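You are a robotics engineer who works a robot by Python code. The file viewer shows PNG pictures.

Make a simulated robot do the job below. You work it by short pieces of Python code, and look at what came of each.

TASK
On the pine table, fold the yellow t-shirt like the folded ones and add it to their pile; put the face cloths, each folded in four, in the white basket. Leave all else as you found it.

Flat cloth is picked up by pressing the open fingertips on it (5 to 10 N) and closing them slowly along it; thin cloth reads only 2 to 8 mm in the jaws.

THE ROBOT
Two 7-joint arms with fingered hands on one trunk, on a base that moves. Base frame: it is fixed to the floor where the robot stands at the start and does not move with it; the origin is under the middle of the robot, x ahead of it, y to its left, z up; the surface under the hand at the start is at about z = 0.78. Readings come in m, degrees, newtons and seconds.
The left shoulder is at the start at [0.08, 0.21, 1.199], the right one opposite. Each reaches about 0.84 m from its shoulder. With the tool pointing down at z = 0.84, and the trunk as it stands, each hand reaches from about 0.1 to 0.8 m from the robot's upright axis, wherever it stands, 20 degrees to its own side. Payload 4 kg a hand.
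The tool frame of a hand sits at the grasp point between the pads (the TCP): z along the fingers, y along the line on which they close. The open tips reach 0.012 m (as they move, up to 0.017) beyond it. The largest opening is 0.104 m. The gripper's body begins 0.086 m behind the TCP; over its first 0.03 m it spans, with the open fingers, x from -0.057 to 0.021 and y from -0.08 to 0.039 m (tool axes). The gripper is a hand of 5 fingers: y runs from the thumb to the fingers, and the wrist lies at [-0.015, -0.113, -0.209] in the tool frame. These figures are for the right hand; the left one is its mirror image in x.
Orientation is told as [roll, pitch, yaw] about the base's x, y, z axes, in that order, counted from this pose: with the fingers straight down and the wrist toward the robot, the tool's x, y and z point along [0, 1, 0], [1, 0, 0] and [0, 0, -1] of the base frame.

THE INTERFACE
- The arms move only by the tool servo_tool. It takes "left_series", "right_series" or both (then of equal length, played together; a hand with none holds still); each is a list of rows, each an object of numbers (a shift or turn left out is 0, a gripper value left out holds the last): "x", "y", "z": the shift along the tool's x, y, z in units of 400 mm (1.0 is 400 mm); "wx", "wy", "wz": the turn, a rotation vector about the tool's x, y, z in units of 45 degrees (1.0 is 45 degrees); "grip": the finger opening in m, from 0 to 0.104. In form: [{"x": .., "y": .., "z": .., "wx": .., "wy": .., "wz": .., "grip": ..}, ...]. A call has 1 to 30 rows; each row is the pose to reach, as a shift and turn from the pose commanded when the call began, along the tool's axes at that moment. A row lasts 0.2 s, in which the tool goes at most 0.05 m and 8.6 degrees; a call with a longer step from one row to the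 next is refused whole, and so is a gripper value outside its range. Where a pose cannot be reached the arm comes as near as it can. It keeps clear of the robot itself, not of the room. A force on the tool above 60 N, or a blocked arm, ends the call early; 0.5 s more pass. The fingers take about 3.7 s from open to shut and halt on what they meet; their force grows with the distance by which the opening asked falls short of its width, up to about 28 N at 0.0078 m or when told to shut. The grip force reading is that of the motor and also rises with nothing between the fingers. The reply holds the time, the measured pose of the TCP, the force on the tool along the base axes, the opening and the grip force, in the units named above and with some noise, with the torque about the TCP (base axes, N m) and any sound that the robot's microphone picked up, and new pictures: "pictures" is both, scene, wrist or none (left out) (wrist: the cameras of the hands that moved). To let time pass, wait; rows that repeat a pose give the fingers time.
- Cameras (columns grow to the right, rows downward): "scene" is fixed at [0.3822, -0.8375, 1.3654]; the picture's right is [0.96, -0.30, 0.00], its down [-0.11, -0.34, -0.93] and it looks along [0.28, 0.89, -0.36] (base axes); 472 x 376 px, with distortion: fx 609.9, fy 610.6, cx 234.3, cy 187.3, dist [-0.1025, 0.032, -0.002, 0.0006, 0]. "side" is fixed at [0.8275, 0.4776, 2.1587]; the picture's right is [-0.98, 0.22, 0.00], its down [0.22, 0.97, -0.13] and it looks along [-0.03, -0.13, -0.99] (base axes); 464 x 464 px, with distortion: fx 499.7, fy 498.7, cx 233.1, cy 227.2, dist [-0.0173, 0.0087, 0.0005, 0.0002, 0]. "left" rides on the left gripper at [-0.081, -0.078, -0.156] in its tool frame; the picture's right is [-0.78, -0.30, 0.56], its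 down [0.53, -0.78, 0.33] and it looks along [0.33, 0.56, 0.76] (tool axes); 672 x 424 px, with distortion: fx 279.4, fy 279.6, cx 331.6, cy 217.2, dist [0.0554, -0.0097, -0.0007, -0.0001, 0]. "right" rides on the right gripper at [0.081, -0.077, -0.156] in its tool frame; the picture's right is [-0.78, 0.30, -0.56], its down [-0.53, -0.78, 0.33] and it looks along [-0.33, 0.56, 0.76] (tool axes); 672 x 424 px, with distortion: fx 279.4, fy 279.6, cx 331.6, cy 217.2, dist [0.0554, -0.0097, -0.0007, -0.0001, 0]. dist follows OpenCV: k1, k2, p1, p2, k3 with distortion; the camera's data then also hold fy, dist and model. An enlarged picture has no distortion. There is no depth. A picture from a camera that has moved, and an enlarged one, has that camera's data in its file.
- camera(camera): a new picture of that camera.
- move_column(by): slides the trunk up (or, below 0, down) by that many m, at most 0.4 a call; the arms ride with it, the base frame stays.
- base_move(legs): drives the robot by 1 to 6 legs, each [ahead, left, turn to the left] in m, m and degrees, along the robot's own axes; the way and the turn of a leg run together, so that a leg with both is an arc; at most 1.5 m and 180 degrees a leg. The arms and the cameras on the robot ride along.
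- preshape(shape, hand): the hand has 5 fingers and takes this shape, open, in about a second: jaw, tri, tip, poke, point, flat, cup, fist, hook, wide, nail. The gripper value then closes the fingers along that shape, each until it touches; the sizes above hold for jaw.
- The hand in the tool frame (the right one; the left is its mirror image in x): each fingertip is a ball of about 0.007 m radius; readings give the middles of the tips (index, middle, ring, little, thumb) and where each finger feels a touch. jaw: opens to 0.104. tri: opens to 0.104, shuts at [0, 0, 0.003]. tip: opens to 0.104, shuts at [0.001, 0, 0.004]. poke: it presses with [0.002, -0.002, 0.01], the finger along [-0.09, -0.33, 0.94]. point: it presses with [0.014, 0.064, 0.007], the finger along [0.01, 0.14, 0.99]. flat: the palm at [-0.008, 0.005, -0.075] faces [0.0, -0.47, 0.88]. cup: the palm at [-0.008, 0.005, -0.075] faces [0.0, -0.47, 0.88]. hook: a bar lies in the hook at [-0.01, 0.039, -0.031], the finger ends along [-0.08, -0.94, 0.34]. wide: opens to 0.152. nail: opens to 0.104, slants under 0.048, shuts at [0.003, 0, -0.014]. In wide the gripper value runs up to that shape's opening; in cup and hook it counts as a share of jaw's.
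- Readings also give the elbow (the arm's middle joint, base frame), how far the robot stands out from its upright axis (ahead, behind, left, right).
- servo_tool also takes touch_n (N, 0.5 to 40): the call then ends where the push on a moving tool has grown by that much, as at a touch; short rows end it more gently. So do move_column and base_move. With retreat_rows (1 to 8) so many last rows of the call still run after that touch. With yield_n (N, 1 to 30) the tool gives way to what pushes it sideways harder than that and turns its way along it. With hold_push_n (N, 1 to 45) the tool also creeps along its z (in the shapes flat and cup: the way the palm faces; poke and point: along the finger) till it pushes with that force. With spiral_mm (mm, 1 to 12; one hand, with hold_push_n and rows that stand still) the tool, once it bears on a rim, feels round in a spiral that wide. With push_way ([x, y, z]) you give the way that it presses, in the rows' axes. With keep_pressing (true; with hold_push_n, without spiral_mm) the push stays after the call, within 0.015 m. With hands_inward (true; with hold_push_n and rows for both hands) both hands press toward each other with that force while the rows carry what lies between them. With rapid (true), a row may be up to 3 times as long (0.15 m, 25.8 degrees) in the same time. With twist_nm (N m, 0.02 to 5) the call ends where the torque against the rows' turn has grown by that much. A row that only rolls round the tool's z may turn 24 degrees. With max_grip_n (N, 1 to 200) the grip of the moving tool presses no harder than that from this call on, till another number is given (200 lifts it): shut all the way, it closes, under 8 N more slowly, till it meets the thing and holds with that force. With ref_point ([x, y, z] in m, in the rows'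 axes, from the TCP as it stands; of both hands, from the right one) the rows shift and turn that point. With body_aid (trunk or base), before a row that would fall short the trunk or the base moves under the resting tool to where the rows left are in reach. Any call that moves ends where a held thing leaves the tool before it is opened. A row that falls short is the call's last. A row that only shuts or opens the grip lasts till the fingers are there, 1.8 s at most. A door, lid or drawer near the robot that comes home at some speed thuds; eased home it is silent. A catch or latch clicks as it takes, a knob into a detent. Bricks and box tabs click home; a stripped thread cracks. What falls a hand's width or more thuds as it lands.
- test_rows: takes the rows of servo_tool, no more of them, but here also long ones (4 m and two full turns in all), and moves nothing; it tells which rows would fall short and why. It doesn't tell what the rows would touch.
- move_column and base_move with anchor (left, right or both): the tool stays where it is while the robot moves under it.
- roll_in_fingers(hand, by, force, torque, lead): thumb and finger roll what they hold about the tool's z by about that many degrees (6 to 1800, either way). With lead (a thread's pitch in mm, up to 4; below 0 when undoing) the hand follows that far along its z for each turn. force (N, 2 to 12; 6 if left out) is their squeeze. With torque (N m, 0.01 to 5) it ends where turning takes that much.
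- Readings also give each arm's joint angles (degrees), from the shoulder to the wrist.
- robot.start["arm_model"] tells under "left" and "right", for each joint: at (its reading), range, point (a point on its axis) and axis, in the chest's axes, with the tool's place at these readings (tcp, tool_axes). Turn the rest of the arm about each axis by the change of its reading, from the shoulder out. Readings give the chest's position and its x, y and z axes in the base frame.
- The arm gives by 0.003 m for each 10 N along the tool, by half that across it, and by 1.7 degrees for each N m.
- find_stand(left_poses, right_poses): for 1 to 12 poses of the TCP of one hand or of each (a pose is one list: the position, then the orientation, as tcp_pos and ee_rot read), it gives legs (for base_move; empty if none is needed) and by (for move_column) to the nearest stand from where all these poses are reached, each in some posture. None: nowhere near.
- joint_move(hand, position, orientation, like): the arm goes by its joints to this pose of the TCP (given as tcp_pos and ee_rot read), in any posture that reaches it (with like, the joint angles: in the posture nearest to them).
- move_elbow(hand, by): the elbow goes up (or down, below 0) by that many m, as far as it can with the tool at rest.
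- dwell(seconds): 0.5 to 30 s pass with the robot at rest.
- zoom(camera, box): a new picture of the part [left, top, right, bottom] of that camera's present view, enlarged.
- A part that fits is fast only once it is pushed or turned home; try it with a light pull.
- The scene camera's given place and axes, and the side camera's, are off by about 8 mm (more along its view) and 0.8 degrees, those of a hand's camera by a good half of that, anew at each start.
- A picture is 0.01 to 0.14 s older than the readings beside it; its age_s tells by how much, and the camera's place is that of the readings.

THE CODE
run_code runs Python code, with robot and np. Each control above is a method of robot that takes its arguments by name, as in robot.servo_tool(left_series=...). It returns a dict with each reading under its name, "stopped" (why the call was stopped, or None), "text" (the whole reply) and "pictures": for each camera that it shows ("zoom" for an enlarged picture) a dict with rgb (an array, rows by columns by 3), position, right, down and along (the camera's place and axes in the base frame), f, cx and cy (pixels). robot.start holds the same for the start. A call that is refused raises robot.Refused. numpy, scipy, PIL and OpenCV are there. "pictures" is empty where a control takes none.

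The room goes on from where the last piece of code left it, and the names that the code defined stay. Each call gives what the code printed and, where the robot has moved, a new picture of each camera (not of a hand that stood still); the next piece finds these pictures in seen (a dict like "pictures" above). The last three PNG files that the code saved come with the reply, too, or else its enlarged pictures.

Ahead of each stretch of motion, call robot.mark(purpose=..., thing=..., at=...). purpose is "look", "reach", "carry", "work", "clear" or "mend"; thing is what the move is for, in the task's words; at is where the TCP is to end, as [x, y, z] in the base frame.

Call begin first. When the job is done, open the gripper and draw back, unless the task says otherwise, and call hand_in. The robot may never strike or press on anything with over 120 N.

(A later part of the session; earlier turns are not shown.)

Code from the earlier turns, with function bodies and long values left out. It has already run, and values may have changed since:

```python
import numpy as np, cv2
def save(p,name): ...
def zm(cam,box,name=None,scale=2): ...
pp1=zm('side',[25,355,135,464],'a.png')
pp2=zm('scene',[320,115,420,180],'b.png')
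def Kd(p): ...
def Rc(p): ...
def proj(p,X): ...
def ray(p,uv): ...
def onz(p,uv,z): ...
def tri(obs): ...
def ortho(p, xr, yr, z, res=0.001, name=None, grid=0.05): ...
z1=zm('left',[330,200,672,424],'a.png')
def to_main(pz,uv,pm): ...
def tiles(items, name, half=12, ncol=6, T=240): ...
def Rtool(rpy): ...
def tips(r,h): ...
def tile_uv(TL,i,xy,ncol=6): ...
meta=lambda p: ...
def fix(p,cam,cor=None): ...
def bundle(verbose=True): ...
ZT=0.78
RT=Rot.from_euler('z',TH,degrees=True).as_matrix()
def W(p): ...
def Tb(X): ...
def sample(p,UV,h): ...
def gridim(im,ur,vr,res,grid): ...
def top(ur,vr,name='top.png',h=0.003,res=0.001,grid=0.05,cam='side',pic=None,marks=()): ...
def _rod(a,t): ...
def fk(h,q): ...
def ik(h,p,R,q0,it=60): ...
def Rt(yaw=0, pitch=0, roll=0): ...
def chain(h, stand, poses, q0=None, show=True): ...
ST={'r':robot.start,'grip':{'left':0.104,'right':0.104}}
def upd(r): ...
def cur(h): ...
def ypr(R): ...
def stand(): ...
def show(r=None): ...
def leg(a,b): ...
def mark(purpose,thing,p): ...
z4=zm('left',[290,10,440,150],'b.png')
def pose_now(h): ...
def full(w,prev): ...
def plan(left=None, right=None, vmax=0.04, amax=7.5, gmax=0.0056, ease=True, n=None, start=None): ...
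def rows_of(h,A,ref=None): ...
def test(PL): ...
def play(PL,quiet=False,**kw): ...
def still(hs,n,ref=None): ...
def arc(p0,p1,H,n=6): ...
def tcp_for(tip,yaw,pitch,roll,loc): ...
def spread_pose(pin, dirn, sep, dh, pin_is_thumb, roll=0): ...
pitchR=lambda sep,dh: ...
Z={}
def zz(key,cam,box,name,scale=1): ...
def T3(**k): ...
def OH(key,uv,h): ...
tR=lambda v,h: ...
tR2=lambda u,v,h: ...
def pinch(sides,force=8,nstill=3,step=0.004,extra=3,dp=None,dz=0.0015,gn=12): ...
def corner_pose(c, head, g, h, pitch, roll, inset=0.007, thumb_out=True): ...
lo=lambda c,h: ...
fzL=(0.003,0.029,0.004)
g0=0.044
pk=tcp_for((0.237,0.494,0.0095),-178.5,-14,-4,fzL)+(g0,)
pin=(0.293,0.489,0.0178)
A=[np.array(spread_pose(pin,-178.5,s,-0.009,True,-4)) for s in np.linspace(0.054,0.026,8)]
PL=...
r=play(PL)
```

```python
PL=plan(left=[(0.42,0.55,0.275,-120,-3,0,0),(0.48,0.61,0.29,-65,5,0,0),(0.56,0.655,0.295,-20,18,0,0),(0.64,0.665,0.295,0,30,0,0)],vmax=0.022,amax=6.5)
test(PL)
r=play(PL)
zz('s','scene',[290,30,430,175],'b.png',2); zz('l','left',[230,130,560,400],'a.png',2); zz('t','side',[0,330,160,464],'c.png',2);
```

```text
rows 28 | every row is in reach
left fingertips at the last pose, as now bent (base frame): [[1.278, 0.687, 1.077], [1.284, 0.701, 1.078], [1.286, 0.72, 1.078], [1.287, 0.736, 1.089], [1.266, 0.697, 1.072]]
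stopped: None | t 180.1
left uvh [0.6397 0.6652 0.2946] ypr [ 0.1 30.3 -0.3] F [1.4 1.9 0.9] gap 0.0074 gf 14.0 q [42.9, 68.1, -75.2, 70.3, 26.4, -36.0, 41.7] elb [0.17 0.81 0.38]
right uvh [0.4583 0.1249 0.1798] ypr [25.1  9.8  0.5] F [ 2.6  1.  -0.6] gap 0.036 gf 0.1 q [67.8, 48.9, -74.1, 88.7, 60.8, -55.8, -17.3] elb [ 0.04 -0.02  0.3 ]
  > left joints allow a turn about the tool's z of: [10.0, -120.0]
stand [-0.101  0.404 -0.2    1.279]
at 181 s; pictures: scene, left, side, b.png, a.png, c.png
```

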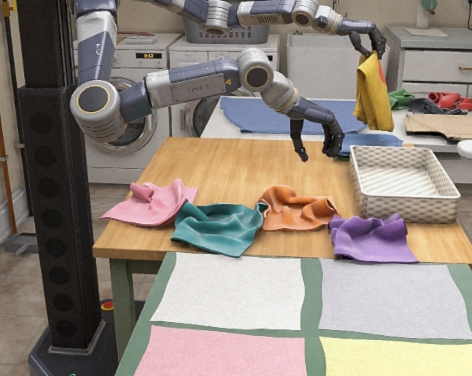

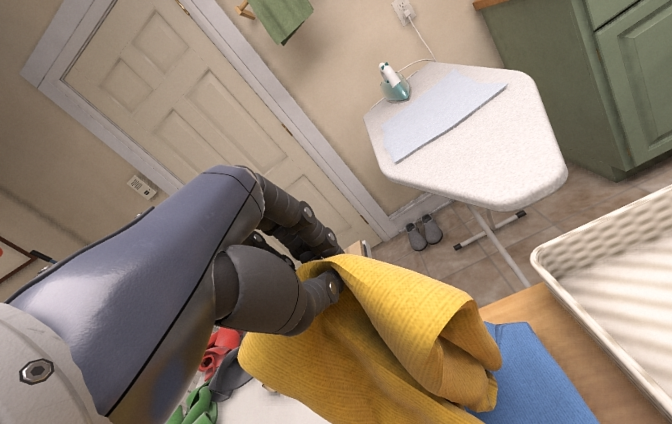

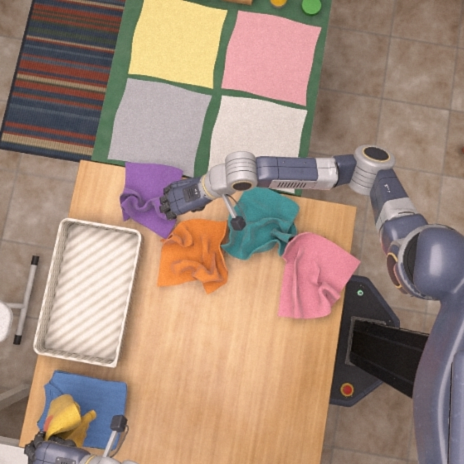

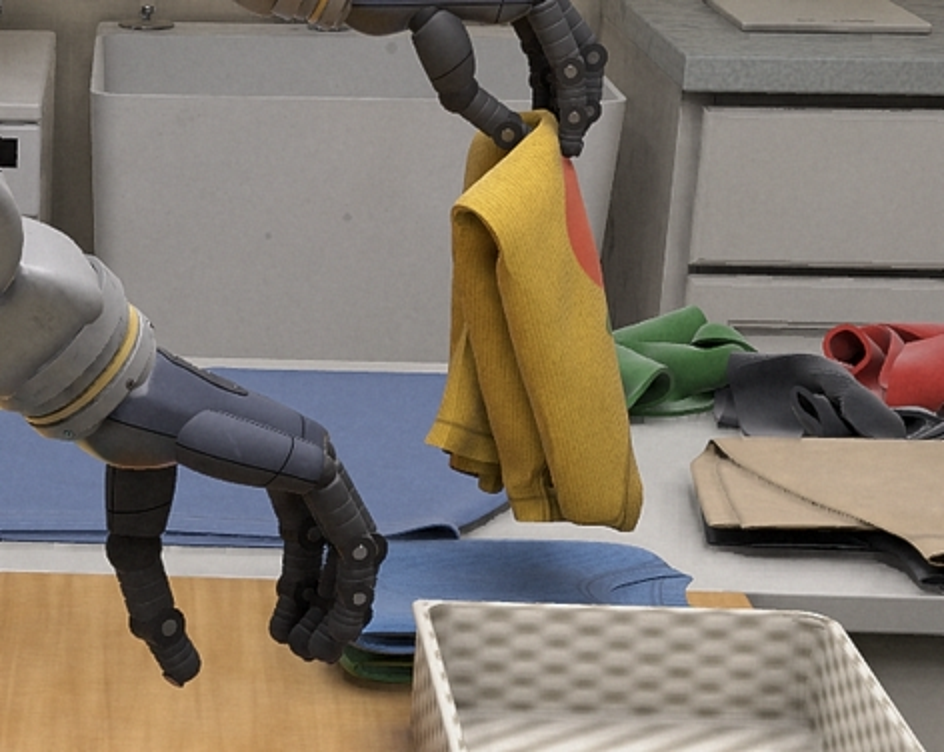

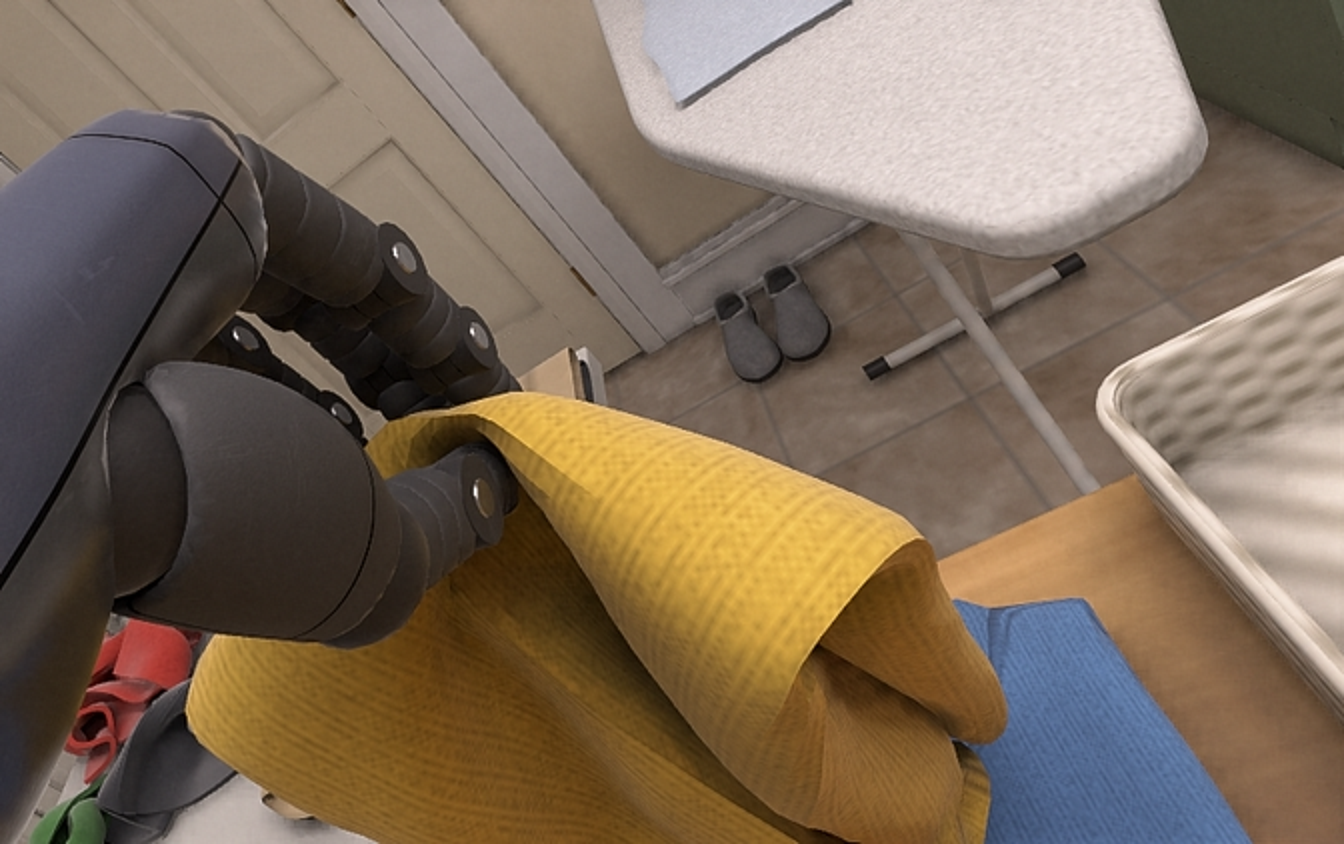

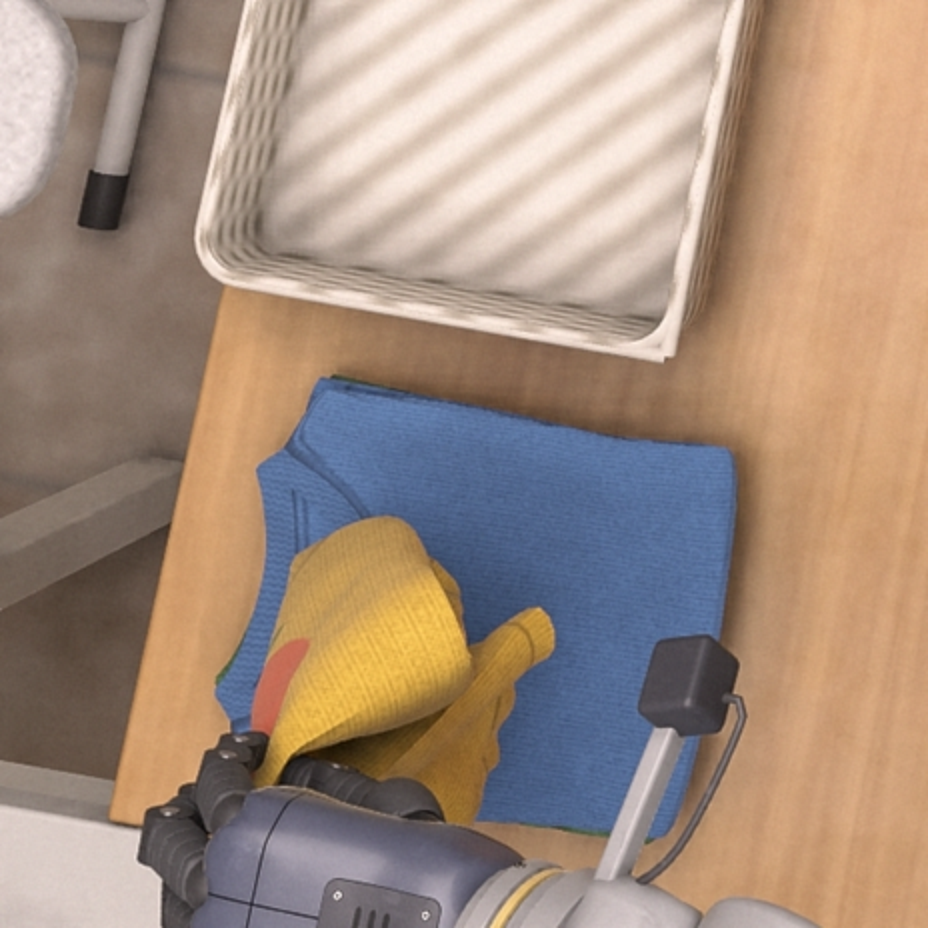

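```python
f1=fix(z1,'left')
def onv(p,uv,v):
    d=ray(p,[uv])[0]@RT; o=Tb(p['position']); return o+d*(v-o[1])/d[1]
for uv in [(415,190),(440,212),(480,455),(360,430),(340,135)]:
    print(uv,onv(f1,np.array(uv)/2,0.06).round(3))
for hh in(-0.65,-0.6,-0.55): print(Tb(onz(f1,np.array([(222,217),(415,190)])/2,ZT+hh)).round(3).tolist())
s_=stand()
chain('left',s_,[(0.5,0.55,0.29,-5,10),(0.29,0.47,0.26,-5,-10),(0.28,0.47,0.21,-5,-15),(0.38,0.47,0.12,0,-20),(0.47,0.47,0.025,0,-17)],q0=ST['r']['left_joint angles'])
for s2 in [(0.02,0.40,0,1.2),(0.02,0.40,0,1.28)]:
    print(s2)
    chain('left',s2,[(0.47,0.53,0.016,-25,-15),(0.42,0.55,0.15,-25,-10),(0.45,0.62,0.28,-25,0),(0.75,0.725,0.28,-25,30),(0.65,0.725,0.16,-25,45),(0.55,0.725,0.06,-25,45)],q0=ST['r']['left_joint angles'])
    chain('right',s2,[(0.47,0.41,0.016,25,-15),(0.42,0.43,0.15,25,-10),(0.45,0.50,0.28,25,0),(0.75,0.605,0.28,25,30),(0.65,0.605,0.16,25,45),(0.55,0.605,0.06,25,45)],q0=ST['r']['right_joint angles'])
```

```text
(415, 190) [ 0.282  0.06  -0.545]
(440, 212) [ 0.281  0.06  -0.621]
(480, 455) [ 0.074  0.06  -0.657]
(360, 430) [ 0.072  0.06  -0.348]
(340, 135) [ 0.276  0.06  -0.359]
[[0.313, 0.29, -0.65], [0.313, 0.088, -0.65]]
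[[0.298, 0.267, -0.6], [0.298, 0.075, -0.6]]
[[0.284, 0.244, -0.55], [0.284, 0.061, -0.55]]
left (0.5, 0.55, 0.29, -5, 10) err 0.000 margin 45 [ 40.  70. -76.  94.  38. -70.  46.] elb [0.18 0.81 0.39] wr [0.35 0.58 0.48]
left (0.29, 0.47, 0.26, -5, -10) err 0.000 margin 28 [ 33.  89. -93. 119.  61. -84.  84.] elb [0.22 0.79 0.5 ] wr [0.22 0.49 0.49]
left (0.28, 0.47, 0.21, -5, -15) err 0.000 margin 31 [ 33.  82. -99. 116.  57. -82.  82.] elb [0.22 0.79 0.46] wr [0.23 0.49 0.44]
left (0.38, 0.47, 0.12, 0, -20) err 0.000 margin 38 [ 27.  64. -93.  85.  50. -77.  62.] elb [0.21 0.75 0.37] wr [0.34 0.49 0.36]
left (0.47, 0.47, 0.025, 0, -17) err 0.000 margin 50 [ 13.  52. -75.  52.  38. -62.  44.] elb [0.2  0.68 0.31] wr [0.42 0.49 0.26]
(0.02, 0.4, 0, 1.2)
left (0.47, 0.53, 0.016, -25, -15) err 0.000 margin 43 [ 49.  49. -92.  96.  41. -72.  22.] elb [0.23 0.79 0.22] wr [0.43 0.57 0.25]
left (0.42, 0.55, 0.15, -25, -10) err 0.000 margin 27 [ 59.  74. -92. 120.  59. -74.  38.] elb [0.23 0.87 0.34] wr [0.36 0.6  0.38]
left (0.45, 0.62, 0.28, -25, 0) err 0.000 margin 29 [ 71.  83. -69. 118.  81. -77.  20.] elb [0.17 0.9  0.38] wr [0.35 0.68 0.49]
left (0.75, 0.725, 0.28, -25, 30) err 0.000 margin 50 [ 42.  69. -44.  52.  81. -52. -40.] elb [0.29 0.8  0.3 ] wr [0.57 0.82 0.4 ]
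left (0.65, 0.725, 0.16, -25, 45) err 0.000 margin 57 [ 50.  31. -27.  72.  85. -52. -70.] elb [0.18 0.72 0.15] wr [0.45 0.84 0.23]
left (0.55, 0.725, 0.06, -25, 45) err 0.000 margin 50 [ 51.  11. -12.  76.  85. -65. -89.] elb [0.12 0.64 0.12] wr [0.35 0.84 0.13]
right (0.47, 0.41, 0.016, 25, -15) err 0.000 margin 38 [ 18.  46. -80.  85.  32. -77.  38.] elb [0.3  0.1  0.21] wr [0.43 0.37 0.25]
right (0.42, 0.43, 0.15, 25, -10) err 0.000 margin 34 [ 17.  78. -91. 106.  54. -81.  66.] elb [0.37 0.08 0.36] wr [0.36 0.38 0.38]
right (0.45, 0.5, 0.28, 25, 0) err 0.000 margin 29 [  5.  94. -79.  98.  62. -86.  67.] elb [0.39 0.14 0.44] wr [0.35 0.44 0.49]
right (0.75, 0.605, 0.28, 25, 30) err 0.000 margin 27 [-21.  82. -64.  29.  27. -35.  40.] elb [0.38 0.28 0.37] wr [0.57 0.51 0.4 ]
right (0.65, 0.605, 0.16, 25, 45) err 0.000 margin 56 [-15.  48. -57.  58. -38. -36.  79.] elb [0.31 0.23 0.21] wr [0.45 0.49 0.23]
right (0.55, 0.605, 0.06, 25, 45) err 0.000 margin 60 [-20.  29. -52.  62. -64. -40.  93.] elb [0.23 0.22 0.15] wr [0.35 0.49 0.13]
(0.02, 0.4, 0, 1.28)
left (0.47, 0.53, 0.016, -25, -15) err 0.000 margin 50 [ 51.  33. -88.  85.  29. -65.  10.] elb [0.18 0.75 0.25] wr [0.43 0.57 0.25]
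left (0.42, 0.55, 0.15, -25, -10) err 0.000 margin 32 [ 65.  47. -96. 115.  38. -77.  22.] elb [0.17 0.82 0.3 ] wr [0.36 0.6  0.38]
left (0.45, 0.62, 0.28, -25, 0) err 0.000 margin 27 [ 74.  69. -81. 120.  66. -72.  16.] elb [0.15 0.88 0.39] wr [0.35 0.68 0.49]
left (0.75, 0.725, 0.28, -25, 30) err 0.000 margin 47 [ 41.  61. -43.  49.  83. -47. -51.] elb [0.28 0.79 0.34] wr [0.57 0.82 0.4 ]
left (0.65, 0.725, 0.16, -25, 45) err 0.000 margin 58 [ 44.  28. -19.  60.  91. -53. -88.] elb [0.18 0.7  0.23] wr [0.45 0.84 0.23]
left (0.55, 0.725, 0.06, -25, 45) err 0.000 margin 50 [  46.   13.   -5.   59.   91.  -65. -107.] elb [0.13 0.64 0.2 ] wr [0.35 0.84 0.13]
right (0.47, 0.41, 0.016, 25, -15) err 0.000 margin 47 [ 14.  33. -71.  74.  21. -68.  29.] elb [0.25 0.13 0.25] wr [0.43 0.37 0.25]
right (0.42, 0.43, 0.15, 25, -10) err 0.000 margin 29 [ 18.  46. -82. 101.  27. -86.  48.] elb [0.3  0.1  0.29] wr [0.36 0.38 0.38]
right (0.45, 0.5, 0.28, 25, 0) err 0.000 margin 33 [  5.  81. -85.  99.  48. -82.  69.] elb [0.39 0.14 0.45] wr [0.35 0.44 0.49]
right (0.75, 0.605, 0.28, 25, 30) err 0.000 margin 22 [-23.  75. -66.  24.  19. -27.  48.] elb [0.37 0.28 0.42] wr [0.57 0.51 0.4 ]
right (0.65, 0.605, 0.16, 25, 45) err 0.000 margin 43 [-21.  44. -52.  45. -61. -30. 101.] elb [0.29 0.24 0.28] wr [0.45 0.49 0.23]
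right (0.55, 0.605, 0.06, 25, 45) err 0.000 margin 41 [-26.  31. -55.  43. -80. -41. 119.] elb [0.24 0.24 0.24] wr [0.35 0.49 0.13]
at 181 s; pictures: none, as the robot has not moved
```

```python
PL=plan(left=[(0.5,0.57,0.29,-3,10,0,0),(0.33,0.49,0.275,-3,-8,0,0),(0.245,0.47,0.245,-2,-16,0,0),(0.25,0.47,0.205,0,-20,0,0),(0.33,0.47,0.155,0,-25,0,0),(0.415,0.47,0.085,0,-25,0,0),(0.48,0.47,0.026,0,-20,0,0)],vmax=0.024,amax=6)
t=test(PL)
if 'every row' in t['text']:
    mark('mend','yellow t-shirt',(0.48,0.47,0.026)); r=play(PL)
    zz('s','scene',[215,125,335,195],'b.png',2); top((0.2,0.56),(0.33,0.68),'c.png',res=0.0005)
```

```text
rows 35 | every row is in reach
left fingertips at the last pose, as now bent (base frame): [[1.052, 0.569, 0.8], [1.061, 0.584, 0.799], [1.063, 0.601, 0.804], [1.073, 0.613, 0.816], [1.044, 0.58, 0.808]]
stopped: None | t 191.1
left uvh [0.4803 0.47   0.0265] ypr [  0.2 -20.2   0.2] F [ 0.7  2.6 -0.2] gap 0.0045 gf 13.4 q [10.4, 61.2, -88.9, 46.0, 55.1, -58.5, 44.5] elb [0.23 0.68 0.35]
right uvh [0.4583 0.1242 0.1796] ypr [25.1  9.8  0.5] F [2.5 1.1 0. ] gap 0.036 gf 0.1 q [67.8, 48.9, -74.1, 88.7, 60.8, -55.8, -17.3] elb [ 0.04 -0.02  0.3 ]
  > left joints allow a turn about the tool's z of: [60.0, -50.0]
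stand [-0.101  0.404 -0.2    1.278]
at 193 s; pictures: scene, left, side, b.png, c.png
```

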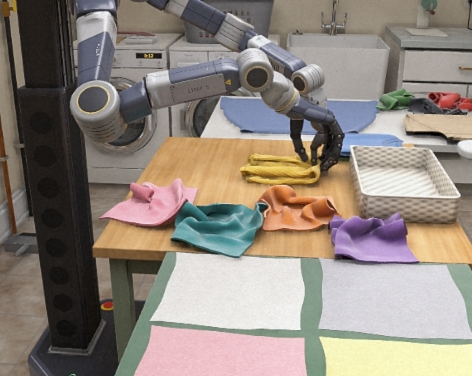

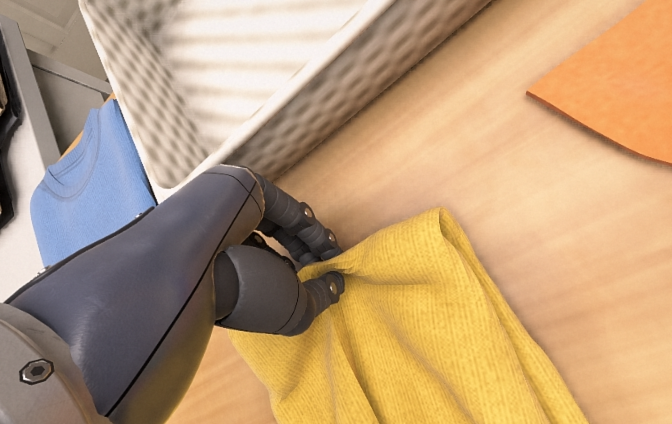

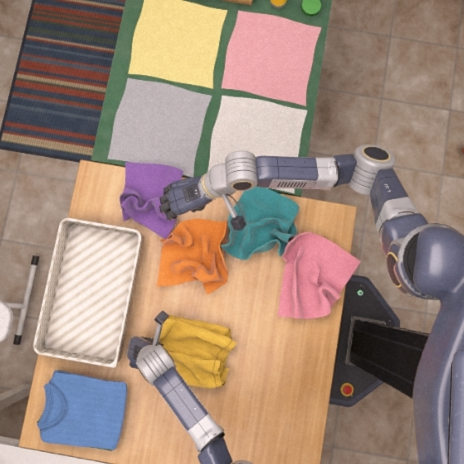

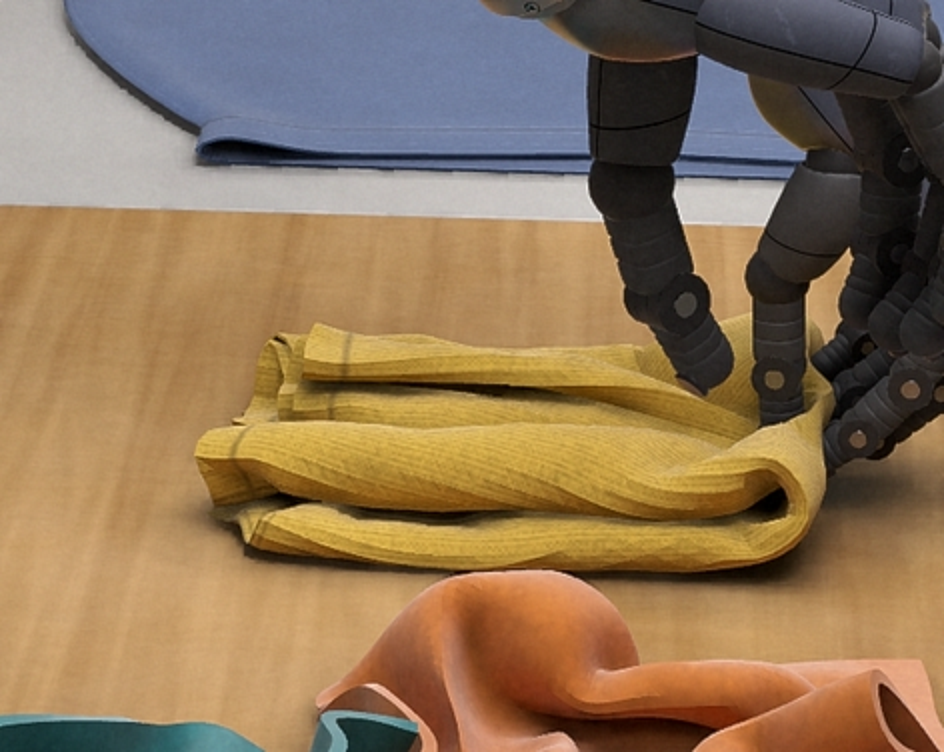

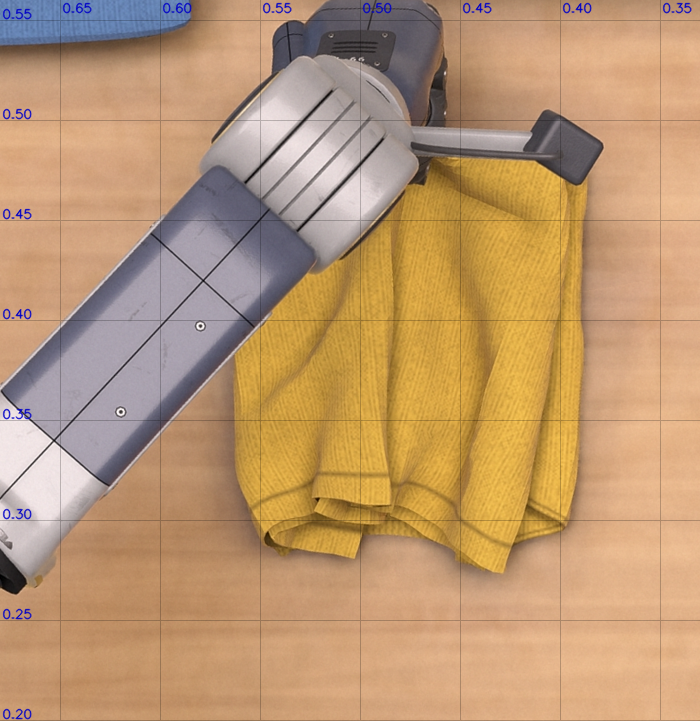

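```python
PL=plan(left=[(0.492,0.47,0.023,0,-17,0,0.022),(0.50,0.472,0.028,0,-14,0,0.04),(0.50,0.50,0.07,-10,-12,0,0.044),(0.47,0.60,0.12,-25,-10,0,0.044)],vmax=0.025,amax=6)
t=test(PL)
mark('clear','yellow t-shirt',(0.47,0.60,0.12)); r=play(PL)
zz('s','scene',[215,125,335,195],'b.png',2); top((0.2,0.56),(0.33,0.68),'c.png',res=0.0005); zz('l','left',[330,130,672,424],'a.png',2);
```

```text
rows 16 | every row is in reach
left fingertips at the last pose, as now bent (base frame): [[1.09, 0.692, 0.894], [1.104, 0.702, 0.894], [1.112, 0.718, 0.898], [1.126, 0.726, 0.91], [1.086, 0.707, 0.898]]
stopped: None | t 200.1
left uvh [0.4689 0.6011 0.1194] ypr [-24.8  -9.6   0. ] F [ 1.5  0.8 -1.2] gap 0.043 gf 0.0 q [44.7, 66.9, -92.7, 74.5, 64.2, -54.4, 8.7] elb [0.16 0.82 0.38]
right uvh [0.4583 0.1249 0.1797] ypr [25.1  9.8  0.5] F [ 2.5  1.7 -1.1] gap 0.036 gf 0.0 q [67.7, 48.8, -74.1, 88.5, 60.8, -55.7, -17.3] elb [ 0.05 -0.02  0.3 ]
  > left joints allow a turn about the tool's z of: [80.0, -140.0]
stand [-0.101  0.404 -0.2    1.279]
at 200 s; pictures: scene, left, side, b.png, c.png, a.png
```

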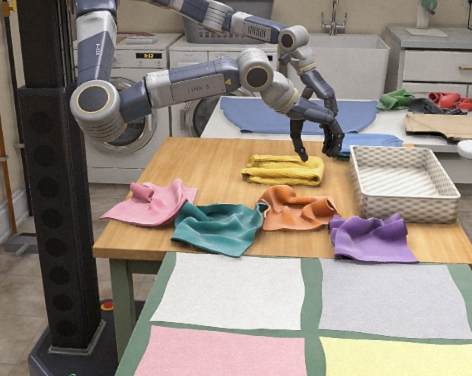

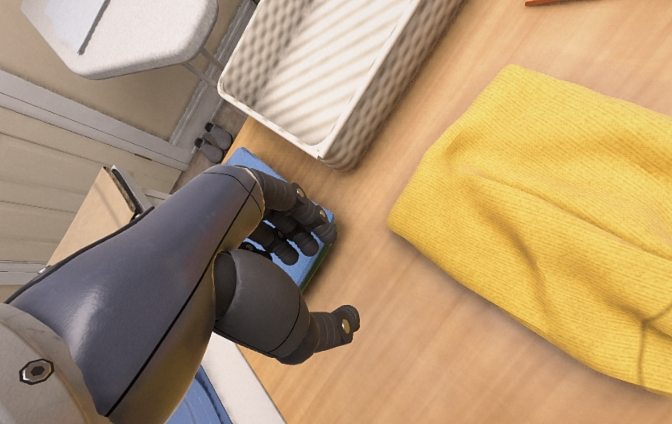

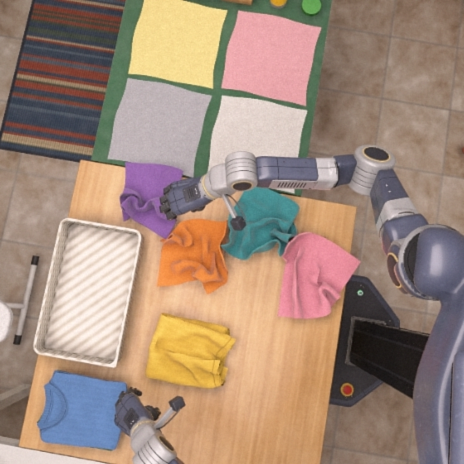

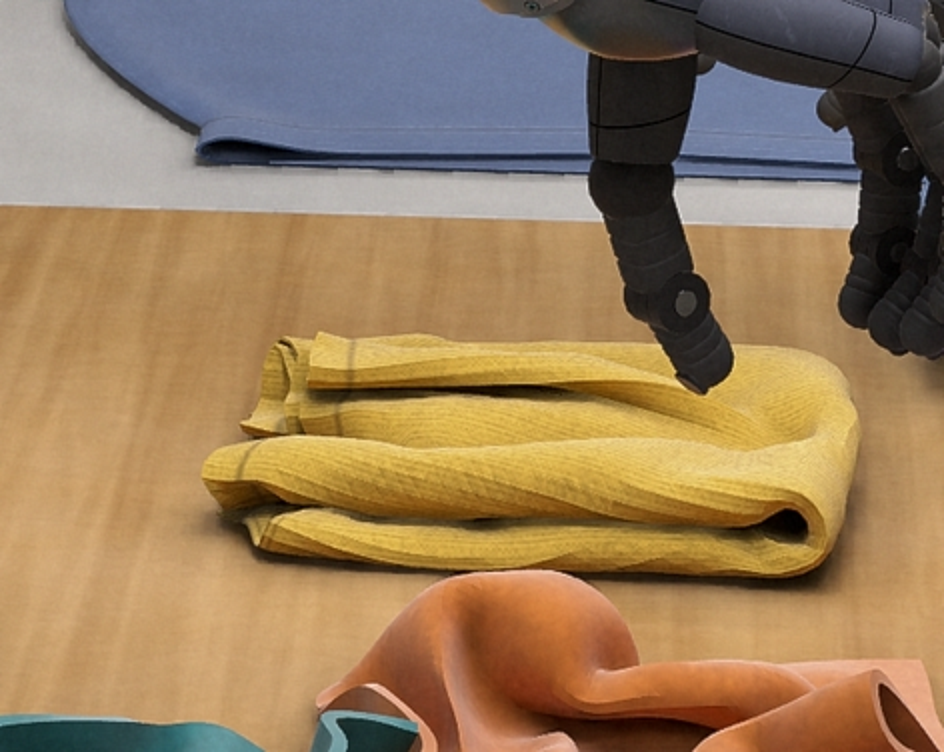

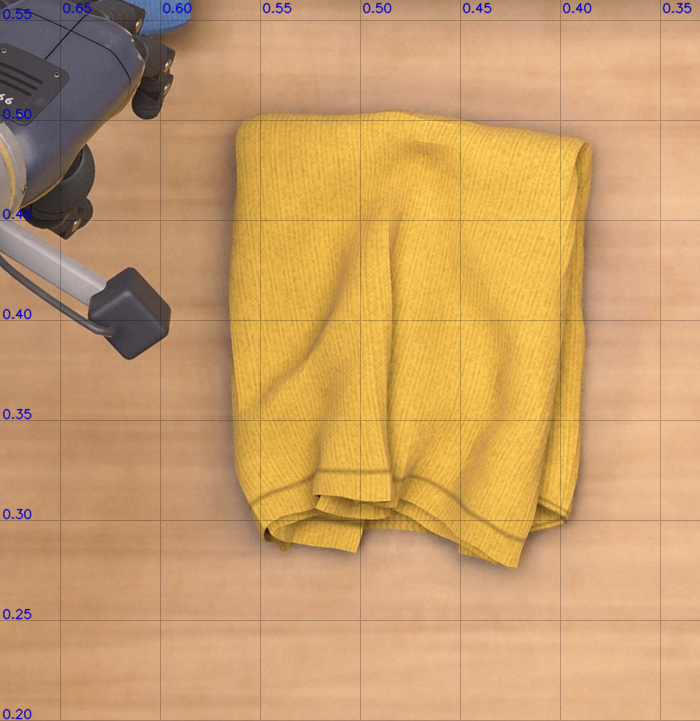

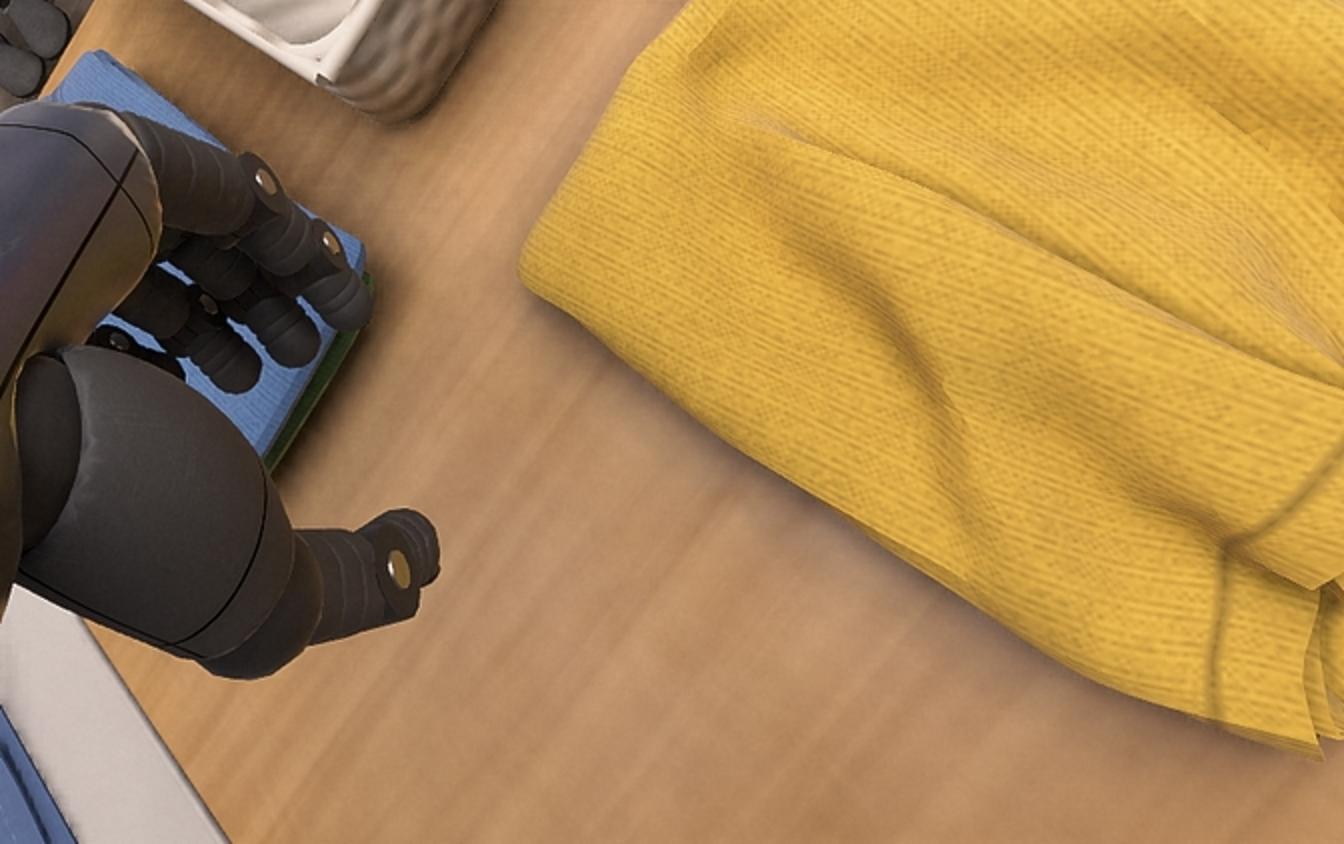

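```python
for s2 in [(-0.03,0.40,0,1.278),(-0.03,0.40,8,1.278),(-0.03,0.40,6,1.2)]:
    print(s2)
    chain('left',s2,[(0.475,0.53,0.016,-28,-12,-10),(0.40,0.55,0.2,-25,-5,-10),(0.60,0.725,0.3,-23,20,-10),(0.745,0.725,0.27,-23,42,-10),(0.55,0.725,0.06,-23,45,-10)],q0=ST['r']['left_joint angles'])
    chain('right',s2,[(0.465,0.42,0.016,18,-12,10),(0.39,0.43,0.2,20,-5,10),(0.60,0.605,0.3,23,20,10),(0.745,0.605,0.27,23,42,10),(0.55,0.605,0.06,23,45,10)],q0=ST['r']['right_joint angles'])
```

```text
(-0.03, 0.4, 0, 1.278)
left (0.475, 0.53, 0.016, -28, -12, -10) err 0.000 margin 58 [ 42.  40. -78.  70.  50. -57.  -1.] elb [0.18 0.75 0.27] wr [0.44 0.61 0.24]
left (0.4, 0.55, 0.2, -25, -5, -10) err 0.000 margin 35 [ 65.  53. -86. 112.  56. -73.  19.] elb [0.13 0.83 0.32] wr [0.34 0.64 0.41]
left (0.6, 0.725, 0.3, -23, 20, -10) err 0.000 margin 52 [ 55.  60. -51.  68.  81. -63. -30.] elb [0.18 0.83 0.34] wr [0.46 0.84 0.45]
left (0.745, 0.725, 0.27, -23, 42, -10) err 0.000 margin 11 [ 26.  69.  -4.  13.  86. -56. -86.] elb [0.29 0.73 0.37] wr [0.56 0.86 0.35]
left (0.55, 0.725, 0.06, -23, 45, -10) err 0.000 margin 38 [  36.   27.    6.   40.   88.  -69. -105.] elb [0.15 0.68 0.22] wr [0.36 0.86 0.12]
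right (0.465, 0.42, 0.016, 18, -12, 10) err 0.000 margin 57 [ 14.  36. -67.  67.  29. -58.  32.] elb [0.21 0.13 0.25] wr [0.42 0.35 0.24]
right (0.39, 0.43, 0.2, 20, -5, 10) err 0.000 margin 34 [ 24.  52. -80. 107.  34. -81.  55.] elb [0.25 0.07 0.31] wr [0.32 0.35 0.41]
right (0.6, 0.605, 0.3, 23, 20, 10) err 0.000 margin 54 [-12.  69. -59.  56.  25. -51.  45.] elb [0.32 0.23 0.38] wr [0.46 0.49 0.45]
right (0.745, 0.605, 0.27, 23, 42, 10) err 0.011 margin 0 [-28.  75. -50.   2.  15.   4.  42.] elb [0.31 0.31 0.41] wr [0.55 0.47 0.35]
right (0.55, 0.605, 0.06, 23, 45, 10) err 0.000 margin 30 [-51.  33.  26.  32.   0.  19.  -7.] elb [0.14 0.31 0.24] wr [0.36 0.47 0.12]
(-0.03, 0.4, 8, 1.278)
left (0.475, 0.53, 0.016, -28, -12, -10) err 0.000 margin 60 [ 26.  44. -75.  62.  54. -55.  -2.] elb [0.18 0.75 0.28] wr [0.44 0.61 0.24]
left (0.4, 0.55, 0.2, -25, -5, -10) err 0.000 margin 41 [ 51.  55. -83. 106.  57. -71.  20.] elb [0.13 0.84 0.33] wr [0.34 0.64 0.41]
left (0.6, 0.725, 0.3, -23, 20, -10) err 0.000 margin 54 [ 42.  63. -50.  61.  82. -61. -31.] elb [0.17 0.83 0.35] wr [0.46 0.84 0.45]
left (0.745, 0.725, 0.27, -23, 42, -10) err 0.033 margin 0 [ 16.  76.   1.   2.  87. -53. -93.] elb [0.28 0.73 0.41] wr [0.55 0.86 0.37]
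left (0.55, 0.725, 0.06, -23, 45, -10) err 0.000 margin 31 [  23.   32.   11.   33.   86.  -67. -107.] elb [0.14 0.69 0.23] wr [0.36 0.86 0.12]
right (0.465, 0.42, 0.016, 18, -12, 10) err 0.000 margin 54 [ 28.  30. -69.  75.  24. -61.  31.] elb [0.21 0.13 0.24] wr [0.42 0.35 0.24]
right (0.39, 0.43, 0.2, 20, -5, 10) err 0.000 margin 31 [ 37.  48. -83. 113.  31. -84.  56.] elb [0.26 0.08 0.29] wr [0.32 0.35 0.41]
right (0.6, 0.605, 0.3, 23, 20, 10) err 0.000 margin 58 [ -0.  66. -60.  66.  23. -56.  49.] elb [0.35 0.22 0.37] wr [0.46 0.49 0.45]
right (0.745, 0.605, 0.27, 23, 42, 10) err 0.000 margin 23 [-12.  65. -42.  25. -11.  -8.  57.] elb [0.33 0.28 0.36] wr [0.56 0.47 0.35]
right (0.55, 0.605, 0.06, 23, 45, 10) err 0.000 margin 36 [ -9.  31. -58.  43. -91. -31. 136.] elb [0.22 0.23 0.24] wr [0.36 0.47 0.12]
(-0.03, 0.4, 6, 1.2)
left (0.475, 0.53, 0.016, -28, -12, -10) err 0.000 margin 52 [ 34.  52. -79.  75.  58. -63.   7.] elb [0.19 0.78 0.23] wr [0.44 0.61 0.24]
left (0.4, 0.55, 0.2, -25, -5, -10) err 0.000 margin 37 [ 52.  74. -80. 110.  72. -71.  28.] elb [0.16 0.87 0.33] wr [0.34 0.64 0.41]
left (0.6, 0.725, 0.3, -23, 20, -10) err 0.000 margin 49 [ 45.  72. -50.  64.  85. -66. -24.] elb [0.19 0.85 0.32] wr [0.46 0.84 0.45]
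left (0.745, 0.725, 0.27, -23, 42, -10) err 0.000 margin 9 [ 19.  77.  -7.  11.  85. -55. -78.] elb [0.29 0.74 0.34] wr [0.56 0.86 0.35]
left (0.55, 0.725, 0.06, -23, 45, -10) err 0.000 margin 50 [ 32.  27.  -3.  56.  87. -65. -88.] elb [0.12 0.69 0.14] wr [0.36 0.86 0.12]
right (0.465, 0.42, 0.016, 18, -12, 10) err 0.000 margin 45 [ 28.  42. -74.  84.  32. -70.  39.] elb [0.24 0.11 0.19] wr [0.42 0.35 0.24]
right (0.39, 0.43, 0.2, 20, -5, 10) err 0.000 margin 33 [ 32.  80. -85. 114.  56. -78.  72.] elb [0.33 0.05 0.37] wr [0.32 0.35 0.41]
right (0.6, 0.605, 0.3, 23, 20, 10) err 0.000 margin 45 [ -2.  79. -64.  64.  34. -60.  49.] elb [0.36 0.22 0.35] wr [0.46 0.49 0.45]
right (0.745, 0.605, 0.27, 23, 42, 10) err 0.000 margin 28 [-10.  73. -55.  30.  13. -16.  47.] elb [0.35 0.26 0.32] wr [0.56 0.47 0.35]
right (0.55, 0.605, 0.06, 23, 45, 10) err 0.000 margin 58 [-19.  25. -29.  60. -76. -19.  97.] elb [0.17 0.24 0.14] wr [0.36 0.47 0.12]
at 200 s; pictures: none, as the robot has not moved
```

```python
s0=stand(); lg=leg(s0,(-0.032,0.398,3)); print(lg)
mark('reach','yellow t-shirt',(0.468,0.415,0.018))
r=upd(robot.base_move(legs=[lg])); show(r)
pinR=(0.453,0.413,0.0185); pinL=(0.464,0.534,0.0185)
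gR=spread_pose(pinR,18,0.058,-0.0085,True,9); gL=spread_pose(pinL,-27,0.058,-0.0085,True,-9)
up=lambda c,d: c[:2]+(c[2]+d,)+c[3:]
PL=plan(right=[(0.49,0.33,0.13,20,-2,6,0.044),up(gR,0.06),up(gR,0.022)],left=[(0.505,0.56,0.115,-26,-8,-6,0.044),up(gL,0.06),up(gL,0.022)],vmax=0.035)
t=test(PL)
if 'every row' in t['text'] and not r['stopped']:
    r=play(PL)
    for h in('left','right'): print(Tb(tips(r,h)).round(4).tolist())
```

```text
[0.06853501362594933, -0.00779773464318889, 3.200000000000003]
stopped: None | t 201.8
left uvh [0.5261 0.6257 0.1191] ypr [-21.6  -9.7  -0. ] F [-0.6  2.7  2.6] gap 0.043 gf 0.1 q [44.6, 66.9, -92.7, 74.6, 64.1, -54.4, 8.9] elb [0.2  0.83 0.38]
right uvh [0.5417 0.1498 0.1797] ypr [28.3  9.8  0.5] F [ 3.5 -1.2 -0.4] gap 0.0362 gf 0.0 q [67.8, 48.8, -74.1, 88.6, 60.7, -55.7, -17.3] elb [ 0.14 -0.02  0.3 ]
stand [-0.031  0.398  3.4    1.279]
rows 12 | every row is in reach
left fingertips at the last pose, as now bent (base frame): [[1.091, 0.594, 0.813], [1.104, 0.605, 0.811], [1.117, 0.617, 0.812], [1.132, 0.625, 0.821], [1.058, 0.643, 0.82]]
right fingertips at the last pose, as now bent (base frame): [[1.057, 0.537, 0.813], [1.055, 0.52, 0.811], [1.055, 0.503, 0.811], [1.056, 0.486, 0.821], [1.006, 0.534, 0.82]]
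stopped: None | t 205.1
left uvh [0.4904 0.5212 0.0398] ypr [-27.2  -6.8  -9. ] F [-0.7  0.6  0.4] gap 0.043 gf 0.0 q [38.6, 54.6, -96.0, 71.3, 61.1, -43.3, 10.2] elb [0.2  0.79 0.33]
right uvh [0.4801 0.4219 0.0396] ypr [18.1 -6.7  9. ] F [ 4.1 -1.6  1.6] gap 0.0435 gf 0.0 q [22.8, 38.3, -75.8, 74.4, 25.9, -56.5, 38.8] elb [0.22 0.11 0.26]
  > left joints allow a turn about the tool's z of: [70.0, -130.0]
  > right joints allow a turn about the tool's z of: [110.0, -100.0]
stand [-0.032  0.398  3.4    1.279]
[[0.5124, 0.5019, 0.0332], [0.5211, 0.5184, 0.0297], [0.5286, 0.5329, 0.0324], [0.5382, 0.5461, 0.0407], [0.4637, 0.5353, 0.0408]]
[[0.5053, 0.437, 0.033], [0.5102, 0.4199, 0.0299], [0.5166, 0.4048, 0.0312], [0.525, 0.3901, 0.0408], [0.4514, 0.4141, 0.0401]]
at 205 s; pictures: scene, right, left, side
```

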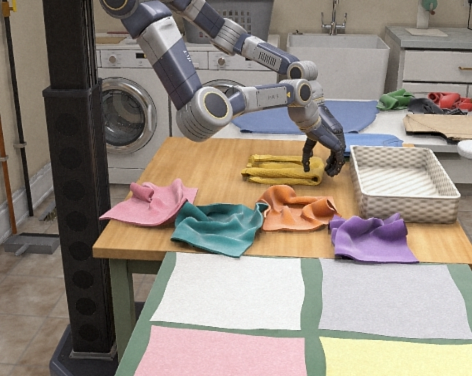

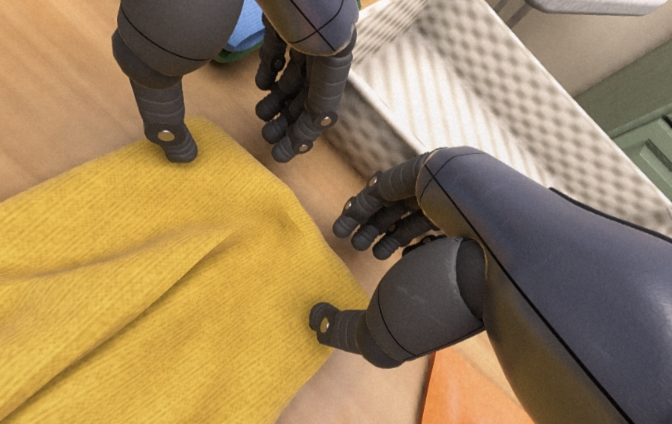

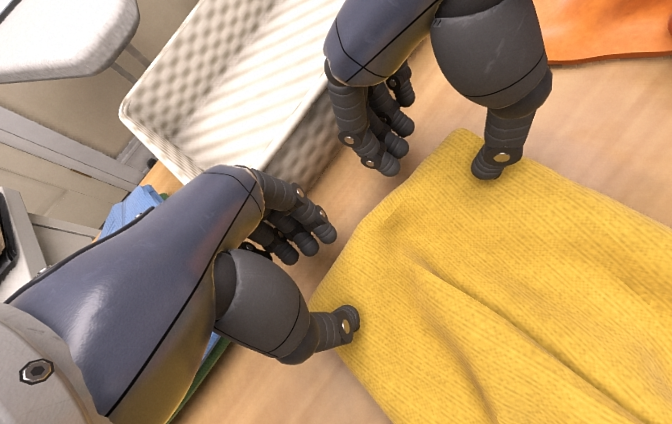

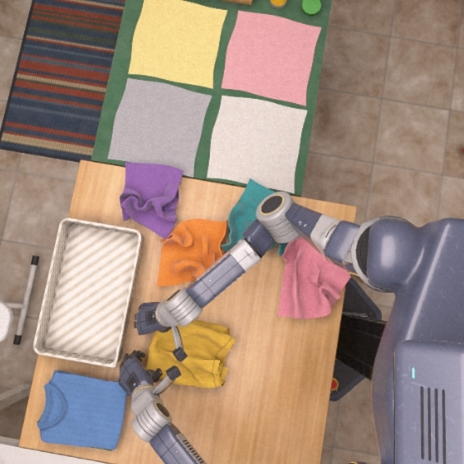

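```python
pinR=(0.453,0.413,0.019); pinL=(0.464,0.534,0.019)
r=play(plan(right=[spread_pose(pinR,18,0.058,-0.0085,True,9)],left=[spread_pose(pinL,-27,0.058,-0.0085,True,-9)],vmax=0.009),quiet=True)
PL={}
for h,pin,yw,ro in(('right',pinR,18,9),('left',pinL,-27,-9)):
    A=[np.array(spread_pose(pin,yw,s,-0.0085,True,ro)) for s in np.linspace(0.054,0.026,8)]
    for g in (0.007,0.003,0,0,0): q=A[-1].copy(); q[6]=g; A.append(q)
    PL[h]=np.array(A)
r=play(PL,max_grip_n=12)
zz('r','right',[130,60,450,380],'a.png',1); zz('l','left',[230,100,560,380],'b.png',1);
```

```text
stopped: None | t 209.8
left uvh [0.4765 0.5277 0.0177] ypr [-27.  -15.1  -9.1] F [ 0.6 -1.6  2.2] gap 0.0133 gf 12.0 q [34.0, 54.9, -95.3, 65.5, 64.3, -49.2, 9.2] elb [0.22 0.77 0.33]
right uvh [0.4651 0.4167 0.0183] ypr [ 17.8 -15.4   9.2] F [3.1 1.4 2.1] gap 0.013 gf 12.1 q [18.7, 39.8, -73.4, 68.3, 33.0, -60.7, 36.2] elb [0.23 0.12 0.26]
  > left_mean force: [-0.16, -1.67, 2.11]
  > right_mean force: [3.32, 0.12, 2.05]
  > left joints allow a turn about the tool's z of: [60.0, -110.0]
  > right joints allow a turn about the tool's z of: [90.0, -80.0]
stand [-0.032  0.398  3.4    1.279]
at 210 s; pictures: scene, right, left, side, a.png, b.png
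```

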